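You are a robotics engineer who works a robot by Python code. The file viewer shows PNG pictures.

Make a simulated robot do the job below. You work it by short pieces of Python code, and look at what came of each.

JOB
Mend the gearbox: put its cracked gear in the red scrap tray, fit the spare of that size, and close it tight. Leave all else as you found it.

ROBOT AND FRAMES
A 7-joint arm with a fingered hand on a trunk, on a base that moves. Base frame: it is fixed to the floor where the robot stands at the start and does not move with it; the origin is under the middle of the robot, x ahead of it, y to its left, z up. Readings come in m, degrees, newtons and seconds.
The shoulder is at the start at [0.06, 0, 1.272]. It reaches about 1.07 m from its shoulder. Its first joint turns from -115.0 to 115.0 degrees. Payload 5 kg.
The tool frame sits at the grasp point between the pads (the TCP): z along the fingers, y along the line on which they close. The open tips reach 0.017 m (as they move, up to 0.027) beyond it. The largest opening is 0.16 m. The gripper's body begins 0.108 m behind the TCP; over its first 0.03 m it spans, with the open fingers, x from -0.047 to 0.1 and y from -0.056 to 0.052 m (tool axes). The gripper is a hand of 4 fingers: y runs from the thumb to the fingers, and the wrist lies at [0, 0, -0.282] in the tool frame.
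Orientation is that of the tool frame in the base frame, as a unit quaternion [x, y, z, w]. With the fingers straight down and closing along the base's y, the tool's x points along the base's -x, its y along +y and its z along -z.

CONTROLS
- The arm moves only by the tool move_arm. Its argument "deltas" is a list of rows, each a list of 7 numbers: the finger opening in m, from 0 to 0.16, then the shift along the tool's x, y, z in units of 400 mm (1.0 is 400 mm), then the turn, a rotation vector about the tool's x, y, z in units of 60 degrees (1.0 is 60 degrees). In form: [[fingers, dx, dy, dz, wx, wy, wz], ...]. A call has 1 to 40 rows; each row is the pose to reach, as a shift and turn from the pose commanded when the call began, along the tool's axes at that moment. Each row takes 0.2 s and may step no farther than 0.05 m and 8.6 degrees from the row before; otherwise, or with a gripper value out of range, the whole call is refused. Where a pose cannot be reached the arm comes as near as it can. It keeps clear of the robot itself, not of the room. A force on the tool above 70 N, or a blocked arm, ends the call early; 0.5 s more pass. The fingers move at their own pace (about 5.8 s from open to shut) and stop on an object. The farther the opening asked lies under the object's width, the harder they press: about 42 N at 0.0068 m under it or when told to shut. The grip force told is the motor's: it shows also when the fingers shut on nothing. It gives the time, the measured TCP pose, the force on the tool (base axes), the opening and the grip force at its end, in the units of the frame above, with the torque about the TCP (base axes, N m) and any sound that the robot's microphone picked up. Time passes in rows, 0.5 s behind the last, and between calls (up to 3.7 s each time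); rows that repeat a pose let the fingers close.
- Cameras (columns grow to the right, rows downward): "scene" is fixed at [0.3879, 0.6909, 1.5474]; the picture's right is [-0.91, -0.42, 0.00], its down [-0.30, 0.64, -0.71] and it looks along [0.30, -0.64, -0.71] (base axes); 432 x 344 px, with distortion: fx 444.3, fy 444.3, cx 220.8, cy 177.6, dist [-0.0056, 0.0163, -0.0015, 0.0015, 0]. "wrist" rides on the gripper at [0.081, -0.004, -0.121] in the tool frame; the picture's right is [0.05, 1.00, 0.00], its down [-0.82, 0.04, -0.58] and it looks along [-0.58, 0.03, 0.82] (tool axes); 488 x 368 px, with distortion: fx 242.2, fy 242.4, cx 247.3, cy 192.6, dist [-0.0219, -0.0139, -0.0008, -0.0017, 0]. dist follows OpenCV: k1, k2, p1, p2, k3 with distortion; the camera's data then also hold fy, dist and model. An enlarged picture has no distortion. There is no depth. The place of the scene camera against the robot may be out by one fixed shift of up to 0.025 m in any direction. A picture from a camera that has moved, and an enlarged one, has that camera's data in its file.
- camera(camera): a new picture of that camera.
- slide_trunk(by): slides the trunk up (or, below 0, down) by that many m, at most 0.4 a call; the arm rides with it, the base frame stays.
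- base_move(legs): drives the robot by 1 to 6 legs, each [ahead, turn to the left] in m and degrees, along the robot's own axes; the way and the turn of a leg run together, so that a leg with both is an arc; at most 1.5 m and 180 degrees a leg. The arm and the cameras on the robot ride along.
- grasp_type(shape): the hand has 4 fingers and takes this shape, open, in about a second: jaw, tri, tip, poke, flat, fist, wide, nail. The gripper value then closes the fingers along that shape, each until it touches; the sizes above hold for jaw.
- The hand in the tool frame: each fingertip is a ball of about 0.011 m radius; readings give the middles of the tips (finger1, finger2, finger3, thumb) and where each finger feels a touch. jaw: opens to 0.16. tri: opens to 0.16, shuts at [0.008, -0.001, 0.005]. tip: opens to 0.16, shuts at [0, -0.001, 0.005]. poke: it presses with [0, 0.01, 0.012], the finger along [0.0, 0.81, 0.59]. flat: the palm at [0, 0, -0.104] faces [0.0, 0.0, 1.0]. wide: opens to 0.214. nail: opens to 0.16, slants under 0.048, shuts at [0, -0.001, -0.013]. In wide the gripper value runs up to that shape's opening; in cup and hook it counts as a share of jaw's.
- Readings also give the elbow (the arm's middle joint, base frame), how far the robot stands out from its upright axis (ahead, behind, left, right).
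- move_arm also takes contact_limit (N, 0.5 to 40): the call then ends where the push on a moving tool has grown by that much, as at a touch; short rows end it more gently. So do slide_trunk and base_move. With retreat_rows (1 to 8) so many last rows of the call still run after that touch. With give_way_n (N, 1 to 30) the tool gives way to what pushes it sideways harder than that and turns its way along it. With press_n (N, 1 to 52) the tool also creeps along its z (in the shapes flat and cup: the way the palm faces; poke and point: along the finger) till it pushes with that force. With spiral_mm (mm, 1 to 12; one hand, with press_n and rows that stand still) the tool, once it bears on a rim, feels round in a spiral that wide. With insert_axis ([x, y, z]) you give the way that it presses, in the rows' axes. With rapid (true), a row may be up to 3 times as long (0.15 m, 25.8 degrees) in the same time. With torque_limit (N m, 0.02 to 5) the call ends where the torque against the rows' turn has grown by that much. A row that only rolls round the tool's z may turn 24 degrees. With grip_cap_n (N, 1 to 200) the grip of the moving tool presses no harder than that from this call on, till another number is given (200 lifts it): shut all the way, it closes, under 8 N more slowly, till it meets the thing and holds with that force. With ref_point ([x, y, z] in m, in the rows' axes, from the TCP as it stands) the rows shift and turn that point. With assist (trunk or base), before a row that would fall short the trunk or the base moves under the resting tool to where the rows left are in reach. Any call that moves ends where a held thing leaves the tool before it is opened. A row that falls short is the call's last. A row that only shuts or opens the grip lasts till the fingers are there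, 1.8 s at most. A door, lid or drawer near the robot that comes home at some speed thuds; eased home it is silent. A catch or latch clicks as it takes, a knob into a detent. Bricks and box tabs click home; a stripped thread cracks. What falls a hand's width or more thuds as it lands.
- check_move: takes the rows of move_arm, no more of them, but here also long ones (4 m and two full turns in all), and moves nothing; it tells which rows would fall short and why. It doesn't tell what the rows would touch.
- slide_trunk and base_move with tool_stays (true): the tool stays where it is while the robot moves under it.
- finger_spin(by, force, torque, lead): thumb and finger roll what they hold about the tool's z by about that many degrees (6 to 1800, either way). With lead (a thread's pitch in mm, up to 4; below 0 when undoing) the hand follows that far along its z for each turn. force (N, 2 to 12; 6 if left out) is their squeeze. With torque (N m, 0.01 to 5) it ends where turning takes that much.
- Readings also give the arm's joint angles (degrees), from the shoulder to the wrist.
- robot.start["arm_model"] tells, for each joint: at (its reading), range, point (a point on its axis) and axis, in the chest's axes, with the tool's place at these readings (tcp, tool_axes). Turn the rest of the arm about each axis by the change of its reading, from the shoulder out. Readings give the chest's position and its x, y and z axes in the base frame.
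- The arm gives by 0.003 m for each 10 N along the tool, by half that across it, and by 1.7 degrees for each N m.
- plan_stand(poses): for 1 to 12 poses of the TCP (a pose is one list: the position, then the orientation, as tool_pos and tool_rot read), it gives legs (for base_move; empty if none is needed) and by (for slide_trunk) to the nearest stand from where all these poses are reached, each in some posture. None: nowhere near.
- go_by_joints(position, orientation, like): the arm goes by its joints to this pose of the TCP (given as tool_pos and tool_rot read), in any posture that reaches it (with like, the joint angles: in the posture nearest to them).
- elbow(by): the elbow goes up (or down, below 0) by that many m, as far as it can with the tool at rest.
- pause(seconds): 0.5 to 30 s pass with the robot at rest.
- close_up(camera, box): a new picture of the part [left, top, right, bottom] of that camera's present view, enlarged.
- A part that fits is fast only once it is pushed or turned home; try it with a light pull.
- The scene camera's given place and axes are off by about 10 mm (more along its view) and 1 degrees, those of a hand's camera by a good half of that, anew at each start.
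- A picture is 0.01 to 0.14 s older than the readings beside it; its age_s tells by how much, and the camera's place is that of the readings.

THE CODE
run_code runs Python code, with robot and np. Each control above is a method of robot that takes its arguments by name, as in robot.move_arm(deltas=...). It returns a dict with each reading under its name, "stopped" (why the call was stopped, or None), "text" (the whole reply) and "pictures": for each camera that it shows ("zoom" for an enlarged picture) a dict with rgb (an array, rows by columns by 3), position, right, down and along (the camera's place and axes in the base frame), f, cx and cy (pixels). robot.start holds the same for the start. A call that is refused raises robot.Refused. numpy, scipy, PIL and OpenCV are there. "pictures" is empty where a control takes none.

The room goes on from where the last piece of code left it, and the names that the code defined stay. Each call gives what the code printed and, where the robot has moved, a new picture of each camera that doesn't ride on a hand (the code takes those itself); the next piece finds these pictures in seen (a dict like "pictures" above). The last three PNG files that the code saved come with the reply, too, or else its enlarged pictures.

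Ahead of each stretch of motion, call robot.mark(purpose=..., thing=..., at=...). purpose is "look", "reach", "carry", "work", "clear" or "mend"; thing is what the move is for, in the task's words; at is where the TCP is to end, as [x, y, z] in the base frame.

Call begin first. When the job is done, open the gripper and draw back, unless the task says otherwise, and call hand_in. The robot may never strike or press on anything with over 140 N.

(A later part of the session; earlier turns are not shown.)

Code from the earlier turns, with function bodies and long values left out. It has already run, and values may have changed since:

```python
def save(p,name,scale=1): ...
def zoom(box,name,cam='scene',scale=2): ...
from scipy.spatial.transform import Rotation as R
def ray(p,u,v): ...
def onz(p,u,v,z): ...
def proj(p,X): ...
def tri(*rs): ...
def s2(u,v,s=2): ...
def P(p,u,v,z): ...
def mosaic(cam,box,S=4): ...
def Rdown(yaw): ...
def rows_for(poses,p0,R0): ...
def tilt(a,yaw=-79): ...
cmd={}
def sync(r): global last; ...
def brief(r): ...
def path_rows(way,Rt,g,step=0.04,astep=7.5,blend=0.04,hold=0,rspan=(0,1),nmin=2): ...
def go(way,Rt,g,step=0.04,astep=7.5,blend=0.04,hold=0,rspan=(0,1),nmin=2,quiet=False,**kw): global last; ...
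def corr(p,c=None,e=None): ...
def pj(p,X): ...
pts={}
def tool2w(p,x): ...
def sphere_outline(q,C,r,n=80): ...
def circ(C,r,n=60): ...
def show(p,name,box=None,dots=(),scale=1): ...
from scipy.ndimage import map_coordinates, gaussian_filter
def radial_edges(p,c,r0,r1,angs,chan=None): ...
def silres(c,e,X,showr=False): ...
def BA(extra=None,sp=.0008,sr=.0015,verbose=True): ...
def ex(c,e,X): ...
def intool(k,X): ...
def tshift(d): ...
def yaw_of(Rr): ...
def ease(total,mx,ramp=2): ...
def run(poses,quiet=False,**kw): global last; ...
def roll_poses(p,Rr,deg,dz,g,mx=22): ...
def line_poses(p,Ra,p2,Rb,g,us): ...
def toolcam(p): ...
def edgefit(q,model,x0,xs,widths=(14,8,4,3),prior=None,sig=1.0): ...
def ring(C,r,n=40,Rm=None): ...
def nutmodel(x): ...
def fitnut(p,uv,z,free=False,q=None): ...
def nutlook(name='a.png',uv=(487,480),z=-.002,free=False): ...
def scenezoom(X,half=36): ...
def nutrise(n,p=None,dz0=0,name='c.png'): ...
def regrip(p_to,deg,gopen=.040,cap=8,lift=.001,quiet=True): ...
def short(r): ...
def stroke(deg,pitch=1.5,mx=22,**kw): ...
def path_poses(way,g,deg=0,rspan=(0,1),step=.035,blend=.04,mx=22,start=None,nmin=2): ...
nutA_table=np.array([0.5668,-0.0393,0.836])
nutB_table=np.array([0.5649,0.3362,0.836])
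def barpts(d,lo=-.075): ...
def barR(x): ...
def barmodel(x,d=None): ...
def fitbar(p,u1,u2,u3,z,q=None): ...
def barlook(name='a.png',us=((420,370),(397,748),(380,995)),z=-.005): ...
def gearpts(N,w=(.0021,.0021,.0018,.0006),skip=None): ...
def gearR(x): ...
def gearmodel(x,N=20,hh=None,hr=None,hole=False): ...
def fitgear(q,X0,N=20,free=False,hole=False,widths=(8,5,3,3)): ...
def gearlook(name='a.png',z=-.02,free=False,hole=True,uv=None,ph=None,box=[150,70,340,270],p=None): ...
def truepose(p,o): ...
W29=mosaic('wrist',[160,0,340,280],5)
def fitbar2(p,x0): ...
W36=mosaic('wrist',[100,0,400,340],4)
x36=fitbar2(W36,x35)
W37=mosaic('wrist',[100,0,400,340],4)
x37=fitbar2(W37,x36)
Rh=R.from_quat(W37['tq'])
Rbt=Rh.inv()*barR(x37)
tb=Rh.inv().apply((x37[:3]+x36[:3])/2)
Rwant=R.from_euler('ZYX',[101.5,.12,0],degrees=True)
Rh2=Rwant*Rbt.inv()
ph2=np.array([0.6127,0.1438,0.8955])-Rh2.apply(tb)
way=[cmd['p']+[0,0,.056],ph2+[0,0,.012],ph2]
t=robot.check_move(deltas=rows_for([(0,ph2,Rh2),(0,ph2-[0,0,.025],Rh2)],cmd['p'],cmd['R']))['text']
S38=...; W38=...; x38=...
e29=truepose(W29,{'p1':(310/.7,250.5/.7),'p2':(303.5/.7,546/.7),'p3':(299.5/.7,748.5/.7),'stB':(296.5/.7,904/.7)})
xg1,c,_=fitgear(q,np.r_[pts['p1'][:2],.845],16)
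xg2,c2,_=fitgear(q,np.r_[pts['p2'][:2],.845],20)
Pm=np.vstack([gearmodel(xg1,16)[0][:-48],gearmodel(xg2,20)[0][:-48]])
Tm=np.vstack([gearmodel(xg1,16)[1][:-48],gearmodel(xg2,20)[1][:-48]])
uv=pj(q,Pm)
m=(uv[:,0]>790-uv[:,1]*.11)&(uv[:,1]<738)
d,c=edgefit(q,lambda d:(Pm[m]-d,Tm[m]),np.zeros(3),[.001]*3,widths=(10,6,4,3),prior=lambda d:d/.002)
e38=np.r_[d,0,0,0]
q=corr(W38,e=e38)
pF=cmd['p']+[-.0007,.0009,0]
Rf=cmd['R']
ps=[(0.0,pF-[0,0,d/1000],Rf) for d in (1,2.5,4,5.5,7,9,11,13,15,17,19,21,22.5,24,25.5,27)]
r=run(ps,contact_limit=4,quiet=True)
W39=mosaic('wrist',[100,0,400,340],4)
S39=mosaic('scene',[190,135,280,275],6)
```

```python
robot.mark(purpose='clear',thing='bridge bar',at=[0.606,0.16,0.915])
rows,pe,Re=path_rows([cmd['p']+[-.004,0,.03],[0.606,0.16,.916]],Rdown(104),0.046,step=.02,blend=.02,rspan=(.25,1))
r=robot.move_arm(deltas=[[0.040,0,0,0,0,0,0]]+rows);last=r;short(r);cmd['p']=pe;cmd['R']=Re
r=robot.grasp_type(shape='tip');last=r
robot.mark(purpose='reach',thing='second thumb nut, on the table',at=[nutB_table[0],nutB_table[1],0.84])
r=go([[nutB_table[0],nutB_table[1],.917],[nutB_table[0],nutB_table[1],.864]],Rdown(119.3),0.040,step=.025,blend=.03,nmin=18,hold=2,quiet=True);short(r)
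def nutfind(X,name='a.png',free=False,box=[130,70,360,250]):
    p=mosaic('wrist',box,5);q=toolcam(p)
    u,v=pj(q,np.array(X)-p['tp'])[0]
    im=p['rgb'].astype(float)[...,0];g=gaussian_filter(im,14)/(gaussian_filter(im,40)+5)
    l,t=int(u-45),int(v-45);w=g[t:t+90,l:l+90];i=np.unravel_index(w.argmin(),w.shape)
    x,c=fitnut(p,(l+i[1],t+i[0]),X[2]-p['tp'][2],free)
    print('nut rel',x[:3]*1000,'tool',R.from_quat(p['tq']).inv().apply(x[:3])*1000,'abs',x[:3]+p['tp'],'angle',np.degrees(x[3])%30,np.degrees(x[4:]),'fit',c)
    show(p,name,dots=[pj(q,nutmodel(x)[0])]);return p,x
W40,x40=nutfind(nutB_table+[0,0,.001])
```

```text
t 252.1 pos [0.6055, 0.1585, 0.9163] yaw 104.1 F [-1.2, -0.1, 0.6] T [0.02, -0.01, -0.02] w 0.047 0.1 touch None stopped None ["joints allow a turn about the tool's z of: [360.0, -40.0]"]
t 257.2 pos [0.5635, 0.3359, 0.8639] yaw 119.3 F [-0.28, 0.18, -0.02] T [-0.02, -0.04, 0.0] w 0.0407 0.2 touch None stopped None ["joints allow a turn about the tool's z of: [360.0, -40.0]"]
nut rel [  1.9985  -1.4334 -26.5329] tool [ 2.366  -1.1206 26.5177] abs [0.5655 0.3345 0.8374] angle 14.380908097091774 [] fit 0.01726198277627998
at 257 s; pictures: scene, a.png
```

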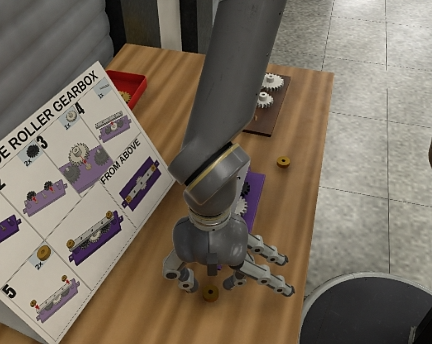

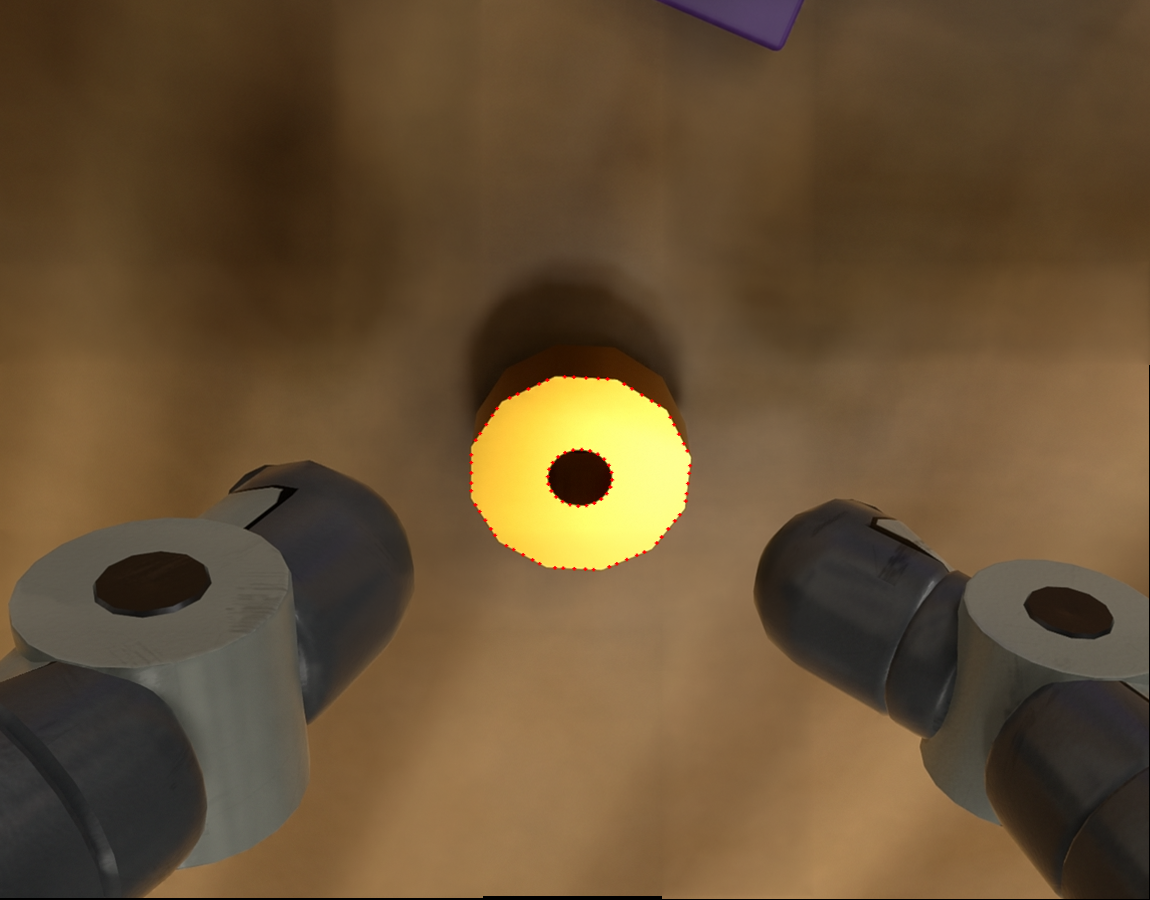

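```python
def picknut(x,p):
    t=R.from_quat(p['tq']).inv().apply(x[:3]);Rn=cmd['R']
    pg=tshift([.8*(t[0]-.0008),.8*(t[1]+.0008),0]);h=t[2]-.0022
    ps=[(0.040,pg-[0,0,d],Rn) for d in (.003,.008,.013,h-.007,h-.004,h-.002,h-.001,h,h+.001,h+.002,h+.003)]
    r=run(ps,contact_limit=2,quiet=True);short(r)
    cmd['p']=np.r_[pg[:2],r['tool_pos'][2]];cmd['R']=Rn
    p,x=nutfind(np.r_[(x[:3]+p['tp'])[:2],.837])
    t=R.from_quat(p['tq']).inv().apply(x[:3])
    if np.hypot(t[0],t[1])>.005: return None
    pg=tshift([.7*(t[0]-.0008),.7*(t[1]+.0008),0])
    r=run([(0.0,pg,Rn)]*4,grip_cap_n=9,quiet=True);short(r)
    p,x=nutfind(x[:3]+p['tp'],free=True)
    return (p,x) if .021<r['grip_width']<.029 and r['finger_force']>6 else None
got=picknut(x40,W40)
if got:
    off=got[1][:3]-cmd['R'].apply([.0008,0,0])
    pH=np.array([pts['stB'][0]-off[0],pts['stB'][1]+.0003-off[1],.902])
    robot.mark(purpose='carry',thing='second thumb nut, onto its stud',at=[pH[0],pH[1],0.894])
    r=go([cmd['p']+[0,0,.075],pH+[0,0,.013],pH],None,0.0,step=.022,blend=.025,hold=3,quiet=True);short(r)
    W41,x41=nutfind(np.array(r['tool_pos'])+got[1][:3],'b.png',free=True,box=[130,0,360,250])
    S41=scenezoom(pts['nB'],36);save(S41,'c.png',2)
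```

```text
t 260.0 pos [0.5651, 0.3358, 0.8391] yaw 119.3 F [-1.1, 0.2, 0.7] T [0.01, -0.03, 0.01] w 0.0406 0.1 touch [None, None, None, [0.0056, -0.036, 0.0189]] stopped stopped in row 11: the force on the tool changed by as much as was asked; the commanded pose now lies on the row's line, as far along as the tool got ["joints allow a turn about the tool's z of: [360.0, -40.0]"]
nut rel [ 2.2258 -0.9565 -2.4061] tool [ 1.9366 -1.4792  2.3916] abs [0.5673 0.3348 0.8367] angle 14.18746971871775 [] fit 0.06877700296409489
t 262.0 pos [0.5658, 0.3346, 0.8379] yaw 119.3 F [0.67, 0.36, 0.57] T [0.02, 0.01, 0.01] w 0.0256 9.3 touch [None, [0.0004, 0.0153, 0.0057], None, [-0.0018, -0.0149, 0.0055]] stopped None ["joints allow a turn about the tool's z of: [360.0, -40.0]"]
nut rel [-0.1754  0.7665 -1.0914] tool [-0.7485 -0.2259  1.0946] abs [0.5656 0.3354 0.8368] angle 16.12336159424381 [ 0.366  -0.7652] fit 0.10079846866135699
t 264.7 pos [0.5922, 0.24, 0.9015] yaw 119.3 F [-0.38, -0.15, -0.85] T [0.03, 0.0, 0.03] w 0.0253 8.7 touch [None, [-0.0003, 0.0149, 0.0066], None, [-0.0019, -0.0137, 0.0035]] stopped None ["joints allow a turn about the tool's z of: [360.0, -30.0]"]
nut rel [ 1.3433  0.6338 -2.7412] tool [ 0.1196 -1.4899  2.7361] abs [0.5935 0.2406 0.8988] angle 16.267072763008763 [ 0.572  -0.9874] fit 0.07167060300447047
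at 265 s; pictures: scene, a.png, b.png, c.png
```

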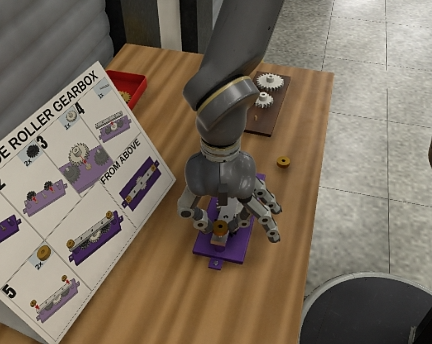

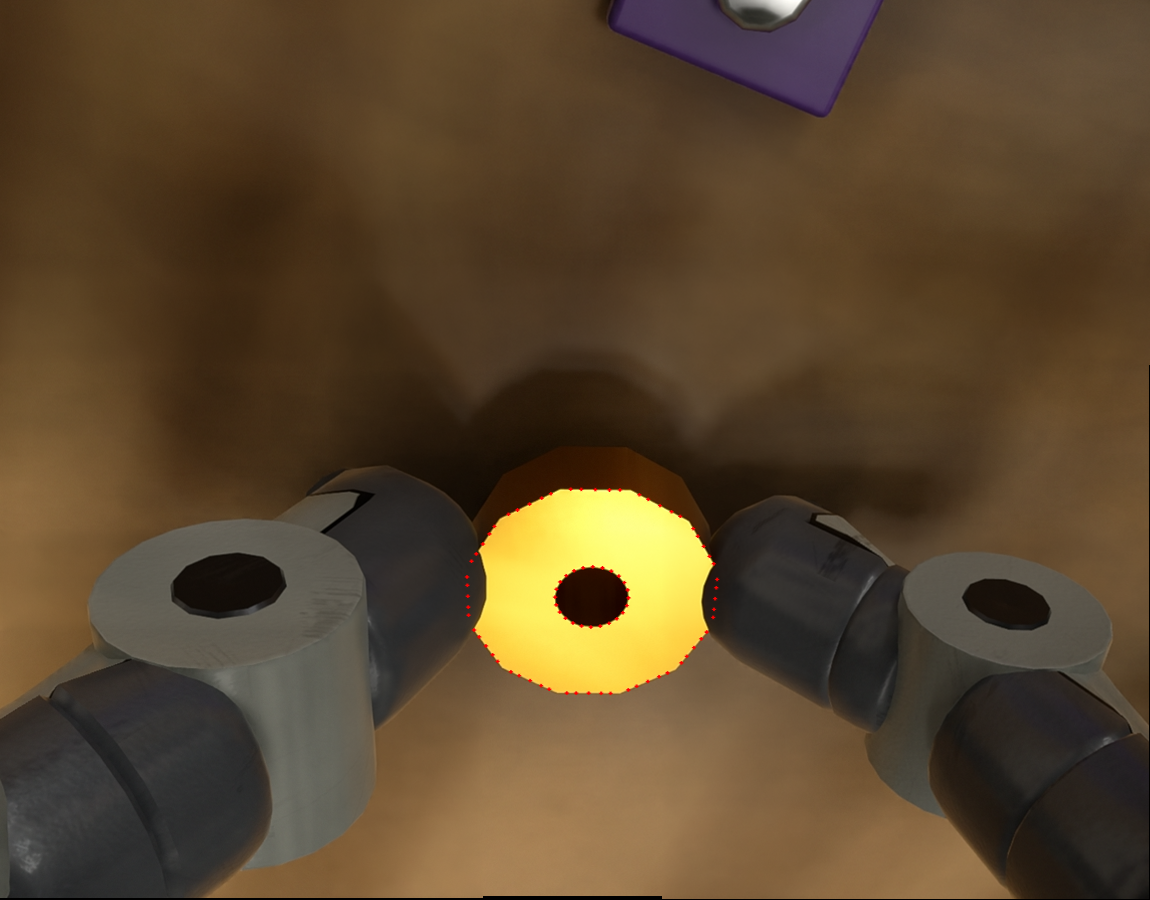

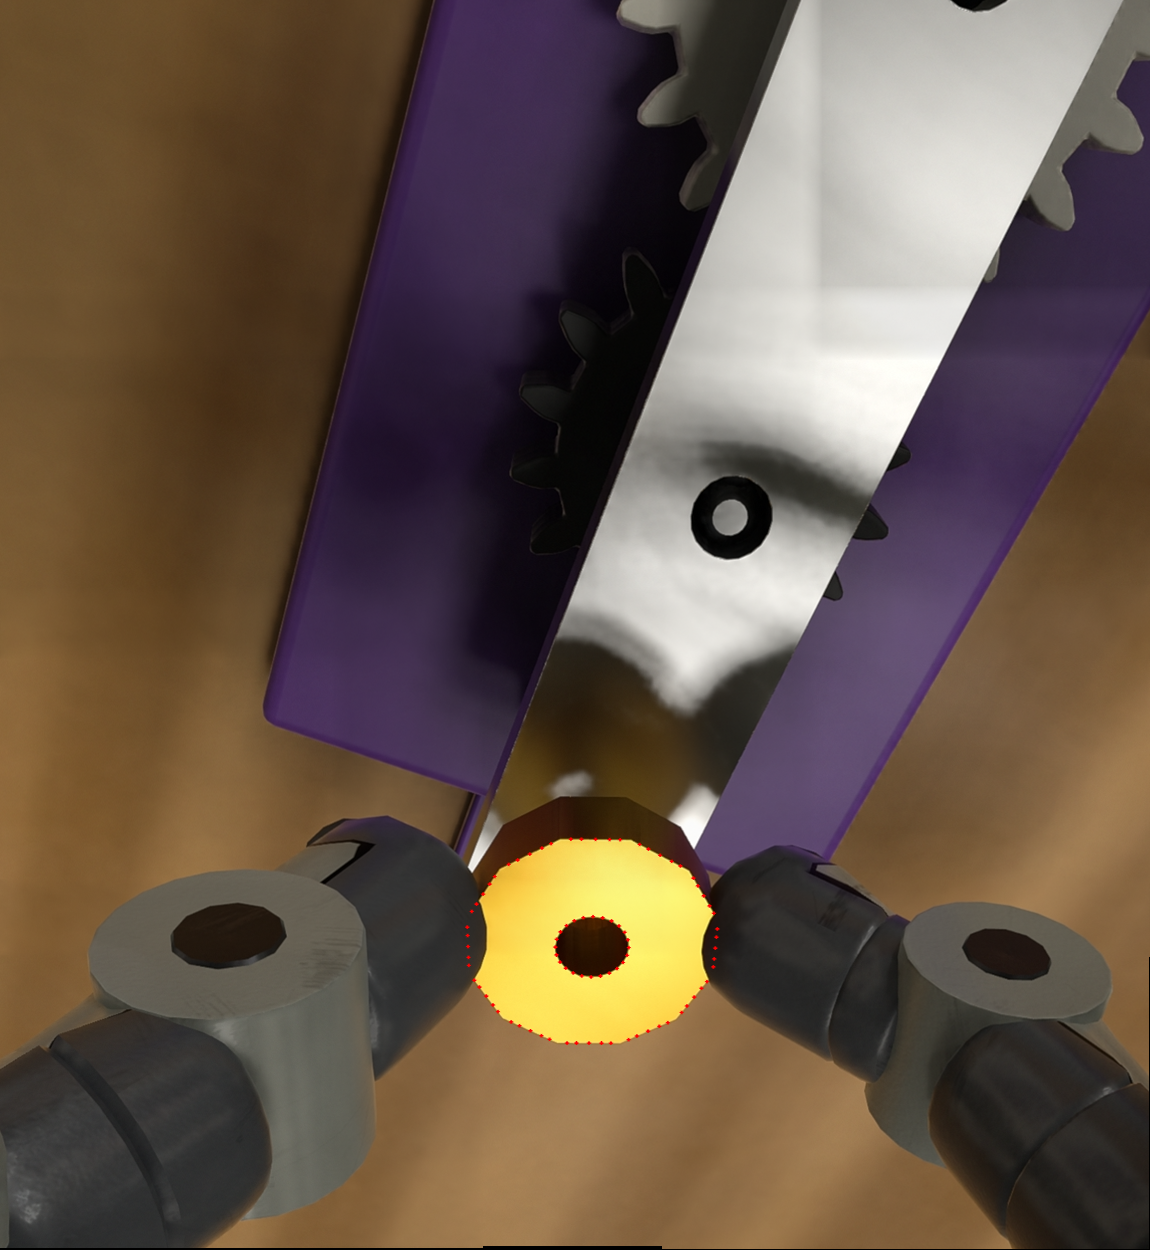

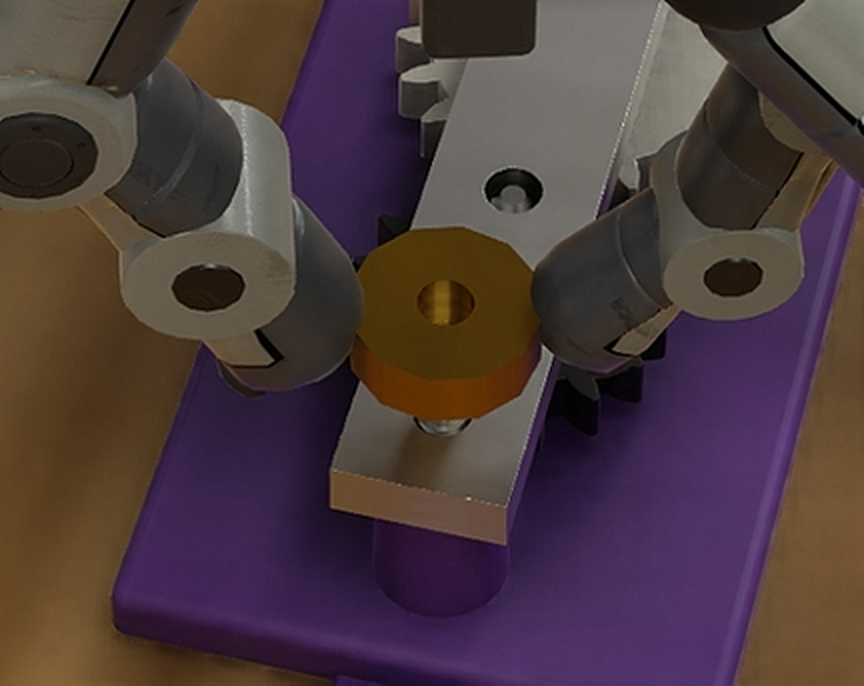

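```python
def setnut(Wp_,Sp_,o,uw,us,st,n):
    e=truepose(Wp_,o)
    X,d=tri(ray(corr(Wp_,e=e),*uw),ray(corr(Sp_),*s2(*us)));off=X-pts[n];print(X,d,'off',off*1000,'true tcp',Wp_['tp']+e[:3],'cmd',cmd['p'])
    assert np.hypot(*off[:2])<.004
    pF=cmd['p']-np.r_[off[:2]*.8,0];Rf=cmd['R'];h=off[2]-.005
    ps=[(0.0,pF-[0,0,d],Rf) for d in np.arange(.001,h+.0045,.0012)]
    r=run(ps,contact_limit=3,quiet=True);short(r)
    cmd['p']=np.r_[pF[:2],r['tool_pos'][2]] if r['stopped'] else cmd['p'];cmd['R']=Rf
    return r
r=setnut(W41,S41,{'p3':(730,517)},(592,946.5),(445.5,302),'stB','nB')
nutrise('nB',None,.005)
W42,x42=nutlook('b.png',uv=(492,496),z=-.002,free=True)
```

```text
pose error [-0.2934 -0.2438  0.032  -0.0359  0.0353 -0.0598] res 0.021612960719949115
[0.5928 0.2408 0.8978] [9.522595422032004e-05, 9.522595422039427e-05] off [ 0.201  -0.6754 11.6206] true tcp [0.5919 0.2398 0.9015] cmd [0.5933 0.2402 0.902 ]
t 266.8 pos [0.5919, 0.2414, 0.8959] yaw 119.3 F [0.2, 0.5, 0.7] T [0.01, 0.01, -0.03] w 0.0267 7.0 touch [None, [0.0002, 0.015, 0.0055], None, [-0.0026, -0.0152, 0.0037]] stopped stopped in row 8: the force on the tool changed by as much as was asked; the commanded pose now lies on the row's line, as far along as the tool got ["joints allow a turn about the tool's z of: [360.0, -30.0]"]
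nB side -0.02 rise 5.08 mm angle 16.6 fit 0.03
nut rel [ 1.5133  0.6704 -3.4791] tool [ 0.1748 -1.6582  3.4732] abs [0.5934 0.2421 0.8924] angle 16.21105294445016 [-0.0039 -0.1348] fit 0.19465894111779095
at 267 s; pictures: scene, c.png, b.png
```

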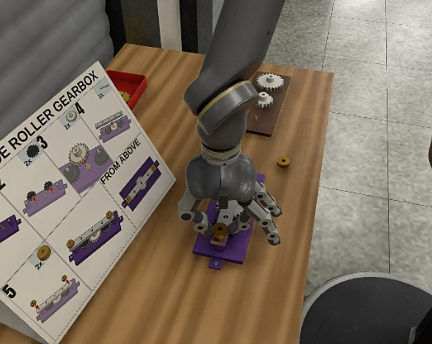

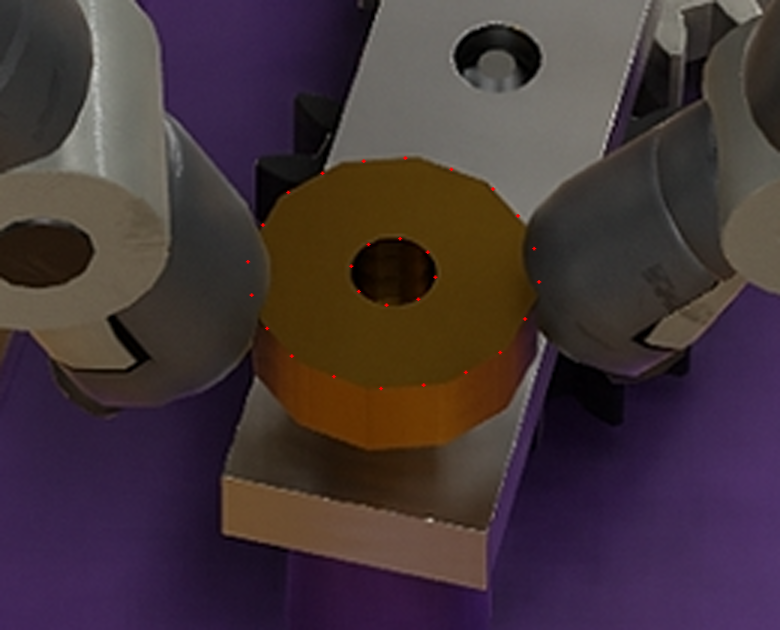

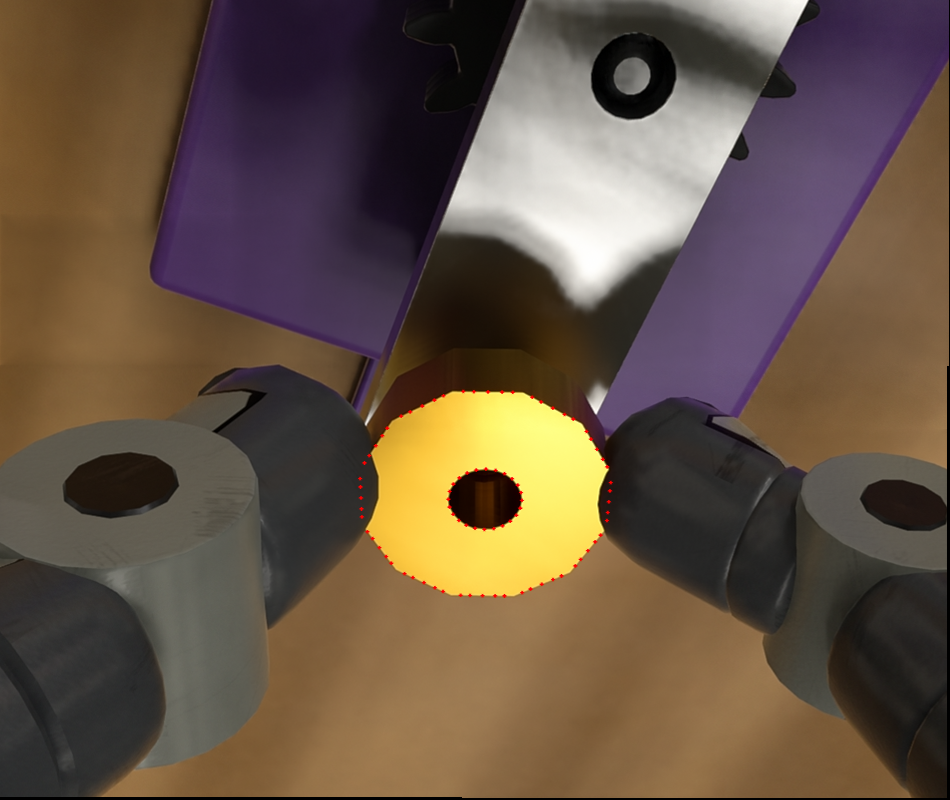

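```python
def firststroke(x,deg):
    off=(x[:3]-cmd['R'].apply([.0008,0,0]))*[.7,.7,0];p=cmd['p'];Rr=cmd['R']
    us=ease(deg,21,ramp=4)
    ps=[(0.0,p+off*min(1,u*3)+[0,0,u*deg/360*.00125-.0005*min(1,u*10)],R.from_euler('z',deg*u,degrees=True)*Rr) for u in us];ps+=[ps[-1]]*2
    r=run(ps,quiet=True,torque_limit=.2);short(r);return r
robot.mark(purpose='work',thing='second thumb nut: screw on',at=[cmd['p'][0],cmd['p'][1],0.891])
r=firststroke(x42,-405)
nutrise('nB',None,.0037);print(cmd['p'])
W43,x43=nutlook('b.png',uv=(490,490),z=-.002,free=True)
```

```text
t 271.9 pos [0.593, 0.2416, 0.8929] yaw 74.3 F [-3.1, -2.13, 0.01] T [0.02, 0.03, 0.02] w 0.0244 8.8 touch [None, [-0.0005, 0.016, 0.0053], None, [-0.0007, -0.014, 0.0038]] stopped None ["joints allow a turn about the tool's z of: [20.0, -360.0]"]
nB side -0.07 rise 3.73 mm angle 14.9 fit 0.17
[0.5939 0.2416 0.894 ]
nut rel [-0.9364 -0.4326 -2.0587] tool [0.6731 0.7664 2.0644] abs [0.5921 0.2412 0.8908] angle 13.826601946340023 [ 0.0021 -0.0497] fit 0.06599057342382716
at 272 s; pictures: scene, c.png, b.png
```

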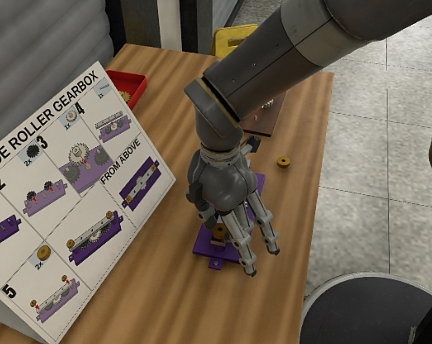

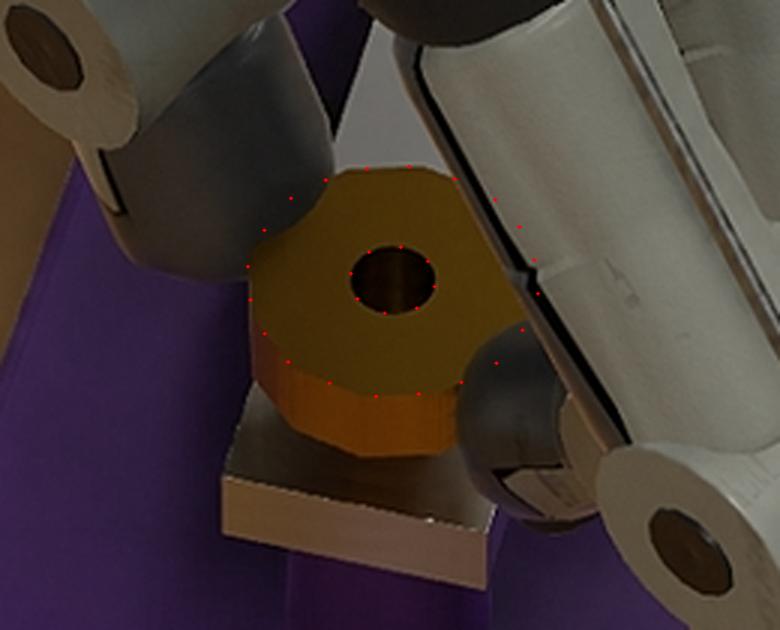

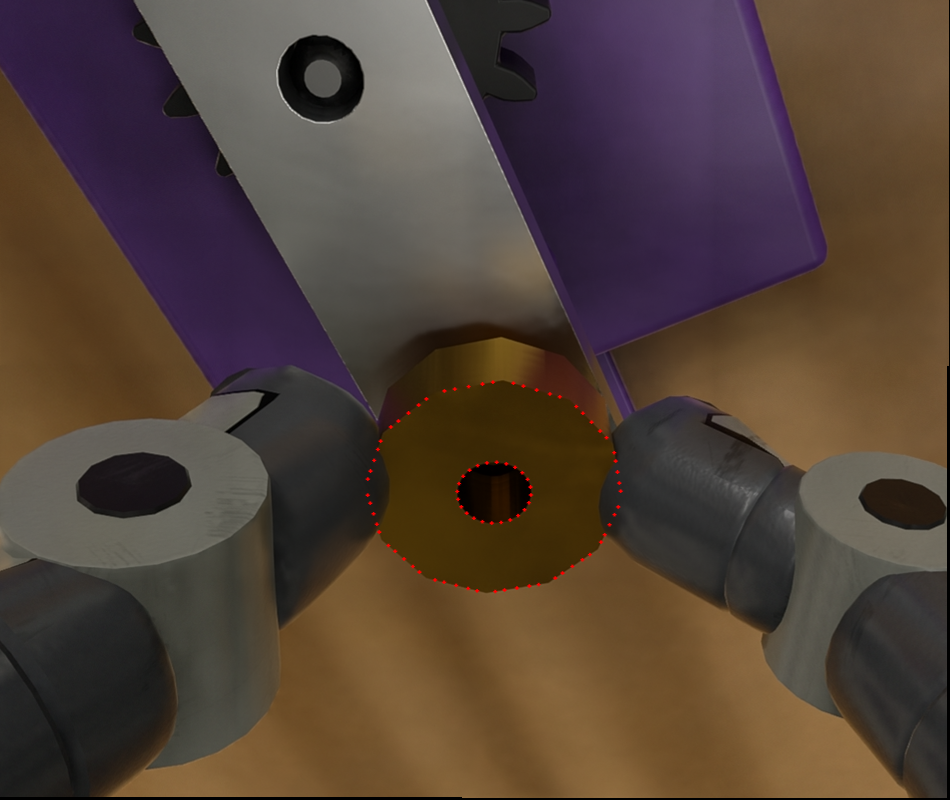

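```python
pB=cmd['p']+[-.0008,-.0003,0];rise=3.73
for z,pitch in ((0.8933,1.25),(0.8931,1.1)):
    r=regrip([pB[0],pB[1],z],415)
    if r['stopped']: break
    r=stroke(-415,pitch=pitch,torque_limit=.2)
    rise-=415/360*1.25;print('expected',rise);xr=nutrise('nB',None,rise/1000)
    if r['stopped']: break
W44,x44=nutlook('b.png',uv=(490,488),z=-.003)
```

```text
t 279.6 pos [0.5928, 0.2404, 0.8913] yaw 129.2 F [0.09, -0.27, -0.01] T [0.01, 0.03, 0.0] w 0.0267 8.1 touch [None, [-0.0012, 0.0137, 0.0051], None, [-0.0002, -0.0138, 0.0045]] stopped None ["joints allow a turn about the tool's z of: [360.0, -20.0]"]
t 284.2 pos [0.5931, 0.2405, 0.8889] yaw 74.1 F [-1.35, 0.17, 0.05] T [0.03, 0.07, 0.04] w 0.0263 8.6 touch [None, [0.0006, 0.0149, 0.0066], None, [-0.0001, -0.014, 0.0044]] stopped None ["joints allow a turn about the tool's z of: [20.0, -360.0]"]
expected 2.289027777777778
nB side -0.03 rise 2.36 mm angle 5.9 fit 0.14
t 291.2 pos [0.5931, 0.2397, 0.8925] yaw 129.3 F [-0.41, -0.48, 0.05] T [-0.04, 0.02, 0.03] w 0.0265 7.4 touch [None, [-0.0014, 0.0152, 0.0065], None, [-0.0007, -0.0147, 0.0038]] stopped None ["joints allow a turn about the tool's z of: [360.0, -20.0]"]
t 295.9 pos [0.5925, 0.243, 0.8893] yaw 74.2 F [-1.1, -0.8, -0.2] T [0.03, -0.01, 0.07] w 0.0263 8.4 touch [None, [-0.0005, 0.0148, 0.0063], None, [0.0009, -0.0155, 0.0041]] stopped None ["joints allow a turn about the tool's z of: [20.0, -360.0]"]
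expected 0.848055555555556
nB side -0.05 rise 0.93 mm angle 11.7 fit 0.15
nut rel [ 0.2241 -1.8379 -1.1535] tool [ 1.7101 -0.7293  1.1411] abs [0.5927 0.2412 0.8881] angle 10.802319174396024 [] fit 0.011573721103744366
at 296 s; pictures: scene, c.png, b.png
```

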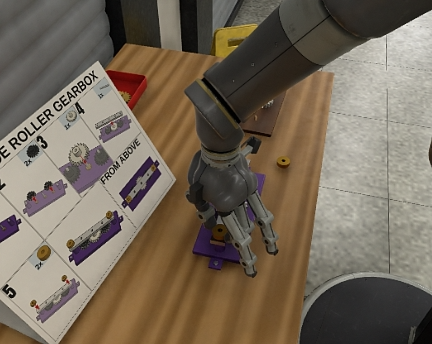

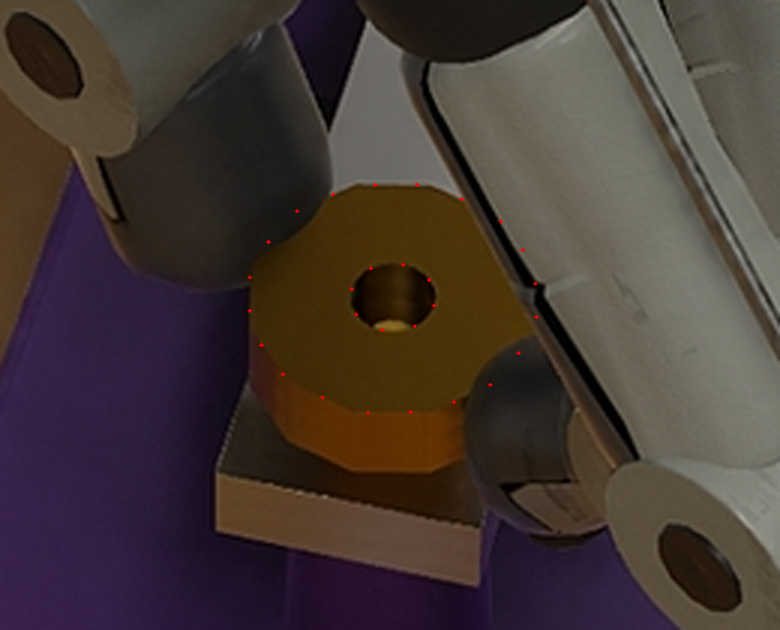

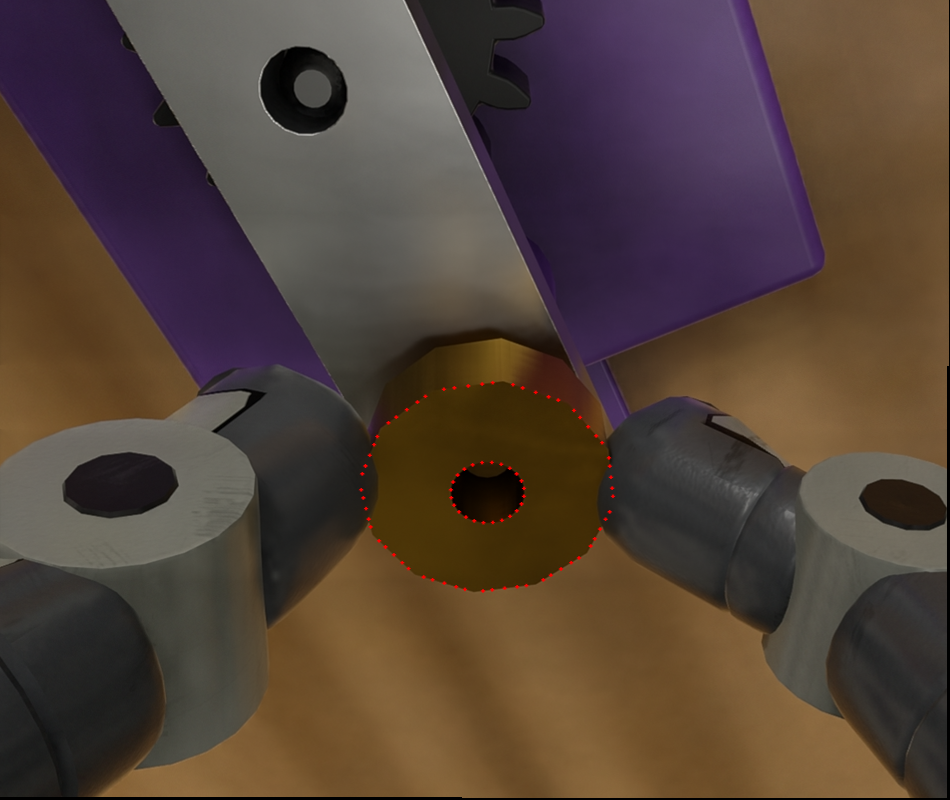

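```python
r=regrip([cmd['p'][0],cmd['p'][1]-.0003,cmd['p'][2]+.0018],311.5,cap=20)
W45,x45=nutlook('b.png',uv=(490,486),z=-.003)
if not r['stopped']:
    p=cmd['p'];Rr=cmd['R']
    angs=list(np.cumsum([10,20]+[22]*8+[16,10,7]+[4]*14))
    ps=[(0.0,p-[0,0,min(a,270)/360*.0007],R.from_euler('z',-a,degrees=True)*Rr) for a in angs]
    r=run(ps,torque_limit=.3)
    nutrise('nB',None,0);W46,x46=nutlook('b.png',uv=(490,486),z=-.003)
```

```text
t 301.9 pos [0.5932, 0.2402, 0.891] yaw 25.7 F [0.45, 0.15, -0.1] T [0.04, 0.04, 0.0] w 0.0247 20.0 touch [None, [0.001, 0.015, 0.0057], None, [-0.0005, -0.0141, 0.0039]] stopped None ["joints allow a turn about the tool's z of: [330.0, -130.0]"]
nut rel [ 0.1922  1.9566 -3.8214] tool [-1.0427  1.6754  3.8176] abs [0.5934 0.2422 0.8872] angle 11.985006129959425 [] fit 0.17511757948424467
27 rows; aim [0.5931 0.241  0.8931]
time_s: 307.6
tool_pos: [0.5929, 0.2405, 0.8907]
tool_rot: [0.713, -0.701, -0.002, 0.003]
force: [1.5, -0.6, 1.6]
ft_torque: [0.0, -0.02, 0.15]
grip_width: 0.0234
finger_force: 19.9
shape: tip
fingertips: [[0.0298, 0.1068, 0.0011], [0.0005, 0.0221, 0.0057], [-0.0297, 0.0943, 0.0054], [0.0007, -0.0236, 0.0045]]
touch: [-, [-0.0009, 0.0141, 0.0061], -, [-0.0006, -0.0137, 0.0053]]
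joint angles: [-69.2, 53.9, -43.3, 118.5, 55.3, 43.6, 146.2]
joints allow a turn about the tool's z of: [40.0, -360.0]
yaw,tilts [90.9728  0.4045 -0.0845] stopped: None
--
nB side -0.05 rise -0.04 mm angle 26.2 fit 0.03
nut rel [ 0.3696  1.6532 -4.1376] tool [-1.6523 -0.4269  4.1325] abs [0.5933 0.2422 0.8866] angle 26.19636003417459 [] fit 0.03438675426083182
at 308 s; pictures: scene, c.png, b.png
```

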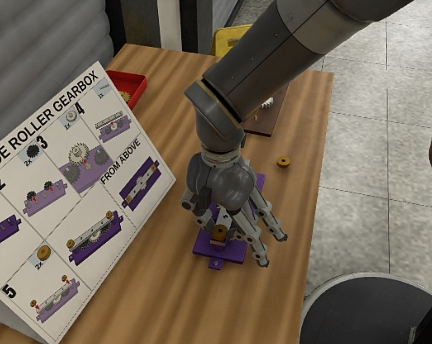

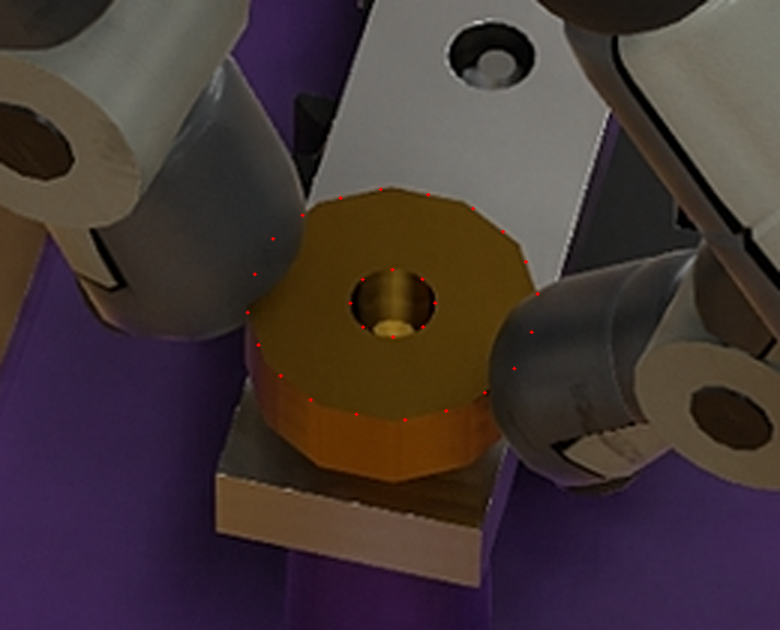

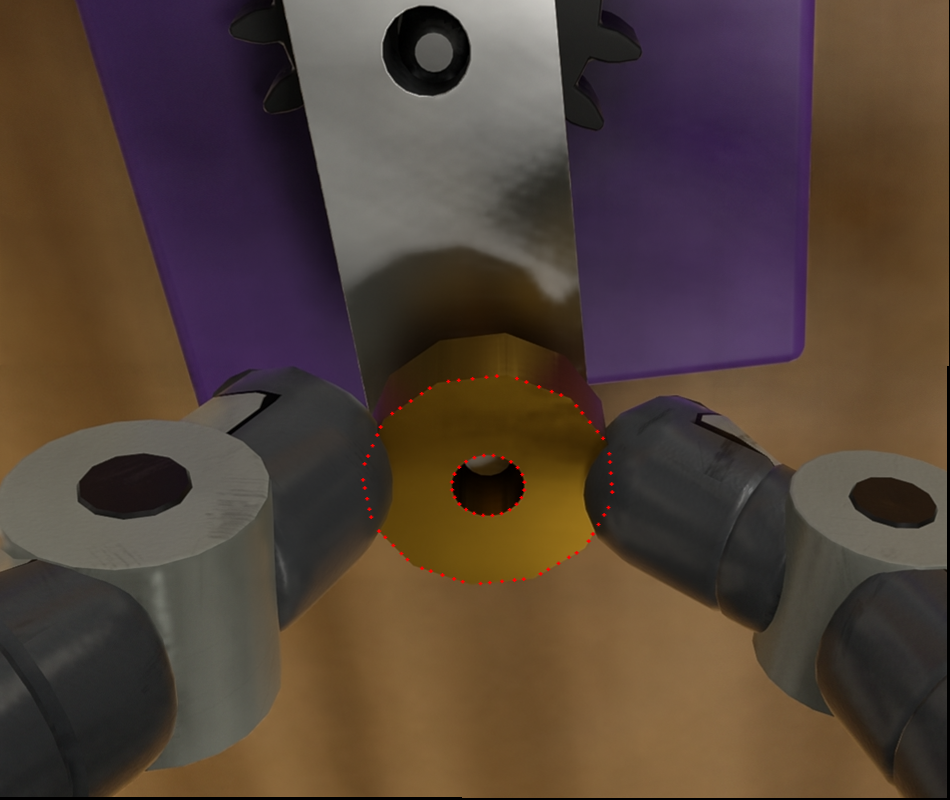

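```python
r=stroke(-15,pitch=1.25,mx=3,torque_limit=.22);print(r['text'])
nutrise('nB',None,0);W47,x47=nutlook('b.png',uv=(490,486),z=-.003)
```

```text
t 309.5 pos [0.5929, 0.2401, 0.8913] yaw 76.5 F [-0.84, -0.23, 0.24] T [-0.03, -0.05, 0.29] w 0.0234 20.2 touch [None, [-0.0006, 0.0145, 0.0055], None, [0.0005, -0.0143, 0.0053]] stopped None ["joints allow a turn about the tool's z of: [20.0, -360.0]"]
time_s: 309.5
tool_pos: [0.5929, 0.2401, 0.8913]
tool_rot: [-0.619, 0.785, 0.001, -0.002]
force: [0.0, 0.3, 1.2]
mean force: [-0.84, -0.23, 0.24]
ft_torque: [-0.03, -0.05, 0.29]
grip_width: 0.0234
finger_force: 20.2
shape: tip
fingertips: [[0.0298, 0.1068, 0.0011], [0.0005, 0.0221, 0.0057], [-0.0297, 0.0943, 0.0054], [0.0007, -0.0236, 0.0045]]
touch: [-, [-0.0006, 0.0145, 0.0055], -, [0.0005, -0.0143, 0.0053]]
joint angles: [-71.6, 55.7, -46.2, 118.7, 57.4, 46.2, 158.5]
elbow: [0.3382, 0.3091, 1.4678]
joints allow a turn about the tool's z of: [20.0, -360.0]
trunk travel left (down, up): [-0.88, 0.11]
robot x, y, heading: [0.1459, 0.0003, 0.1]
stands out: [0.526, 0.302, 0.392, 0.345]
chest position: [0.1457, 0.0019, 1.2727]
chest axes: [[1.0, 0.0012, 0.0], [-0.0012, 1.0, -0.0002], [0.0, 0.0002, 1.0]]
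nB side -0.03 rise -0.09 mm angle 16.3 fit 0.17
nut rel [-0.3958  0.8068 -5.4775] tool [-0.7027  0.5509  5.4785] abs [0.5925 0.2409 0.8858] angle 17.76792986158748 [] fit 0.07914847224718194
at 310 s; pictures: scene, c.png, b.png
```

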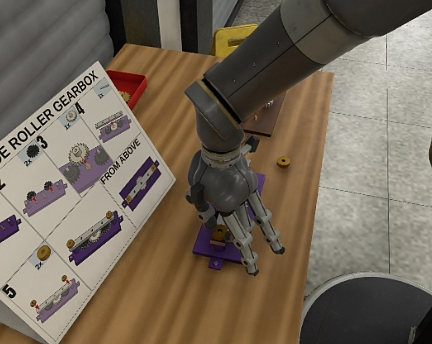

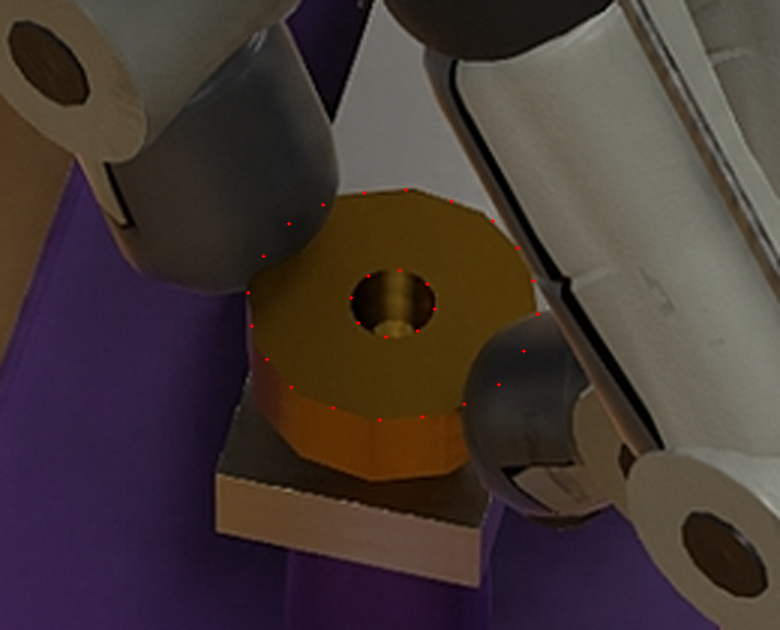

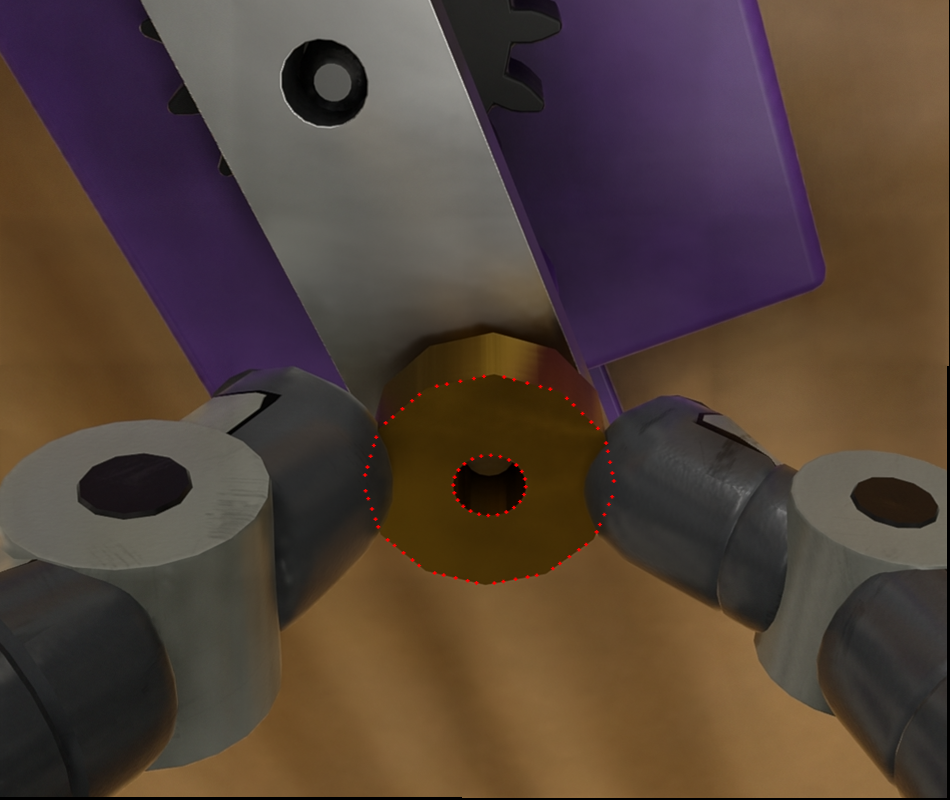

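```python
r=stroke(-11,pitch=10,mx=3,torque_limit=.16,grip_cap_n=24)
print([l for l in r['text'].split('\n') if l.split(':')[0] not in ('time_s','tool_pos','tool_rot','force','fingertips','touch','elbow','stands out','chest position','chest axes')])
nutrise('nB',None,0);W48,x48=nutlook('b.png',uv=(490,486),z=-.003)
```

```text
t 311.4 pos [0.5931, 0.2405, 0.8911] yaw 65.5 F [-0.76, -0.38, 2.13] T [-0.01, 0.0, 0.38] w 0.024 24.3 touch [None, [-0.0003, 0.0153, 0.0055], None, [0.0023, -0.0132, 0.0052]] stopped None ["joints allow a turn about the tool's z of: [10.0, -360.0]"]
['mean force: [-0.76, -0.38, 2.13]', 'ft_torque: [-0.01, 0.0, 0.38]', 'grip_width: 0.024', 'finger_force: 24.3', 'shape: tip', 'joint angles: [-74.7, 58.4, -50.1, 118.7, 60.1, 50.3, 166.3]', "joints allow a turn about the tool's z of: [10.0, -360.0]", 'trunk travel left (down, up): [-0.88, 0.11]', 'robot x, y, heading: [0.1459, 0.0003, 0.1]']
nB side -0.04 rise -0.17 mm angle 7.4 fit 0.16
nut rel [-1.1541  0.451  -3.4668] tool [0.066  1.2276 3.4703] abs [0.5919 0.241  0.8876] angle 9.697310143959903 [] fit 0.09154289109070823
at 311 s; pictures: scene, c.png, b.png
```

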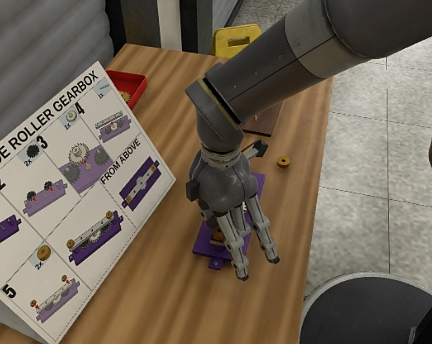

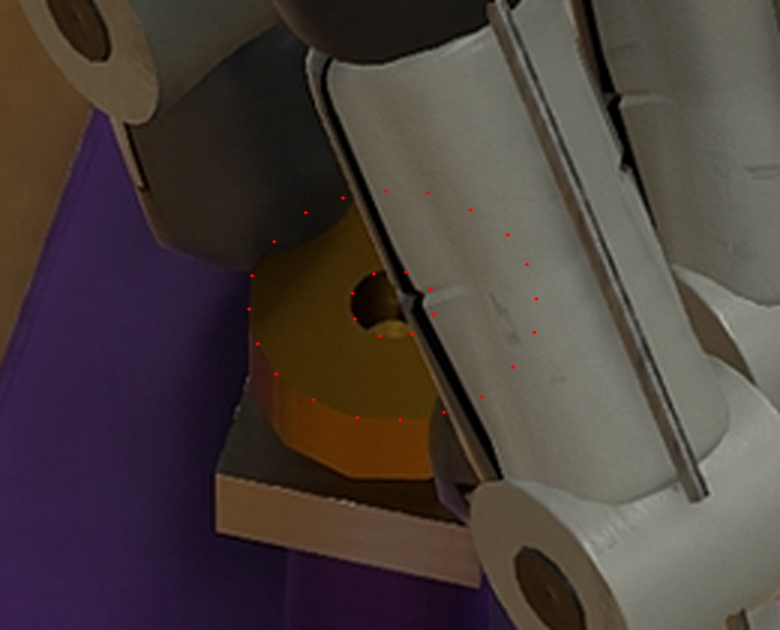

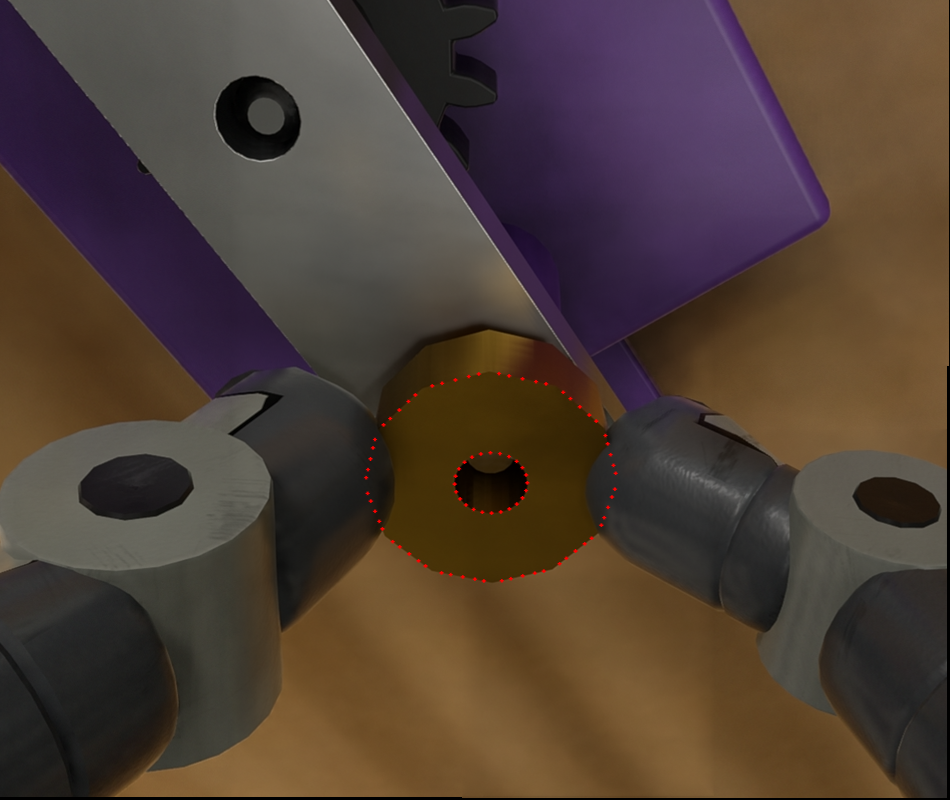

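```python
robot.mark(purpose='clear',thing='second thumb nut',at=cmd['p'].tolist())
r=run([(0.040,cmd['p'],cmd['R'])],quiet=True,grip_cap_n=9);short(r)
cmd['p']=cmd['p']+[0,-.0003,-.0015]
ynow=yaw_of(cmd['R']);print(ynow)
robot.mark(purpose='reach',thing='first thumb nut, on the table',at=[nutA_table[0],nutA_table[1],0.84])
ps=path_poses([cmd['p']+[0,0,.04],[nutA_table[0],nutA_table[1],.928],[nutA_table[0],nutA_table[1],.866]],0.040,deg=360+82.3-ynow,rspan=(.05,.9),step=.03,blend=.03,mx=21)
ps+=[ps[-1]]*3
r=run(ps,quiet=True,rapid=True);short(r);print(len(ps))
nutrise('nB',None,0)
W50,x50=nutfind(nutA_table+[0,0,.001])
```

```text
t 312.9 pos [0.592, 0.2407, 0.8895] yaw 64.8 F [-0.11, 0.0, 1.0] T [-0.01, -0.01, 0.0] w 0.0392 0.0 touch None stopped None ["joints allow a turn about the tool's z of: [10.0, -360.0]"]
64.79999999999998
t 318.5 pos [0.5663, -0.0382, 0.8647] yaw 82.1 F [-0.01, 0.22, 0.11] T [-0.01, 0.01, -0.01] w 0.0398 0.0 touch None stopped None ["joints allow a turn about the tool's z of: [360.0, -50.0]"]
27
nB side -0.05 rise 0.05 mm angle 9.8 fit 0.04
nut rel [ -0.2892  -0.151  -27.439 ] tool [ 0.328   0.0229 27.439 ] abs [ 0.566  -0.0384  0.8373] angle 7.1844876221752365 [] fit 0.018987968216148256
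at 319 s; pictures: scene, c.png, a.png
```

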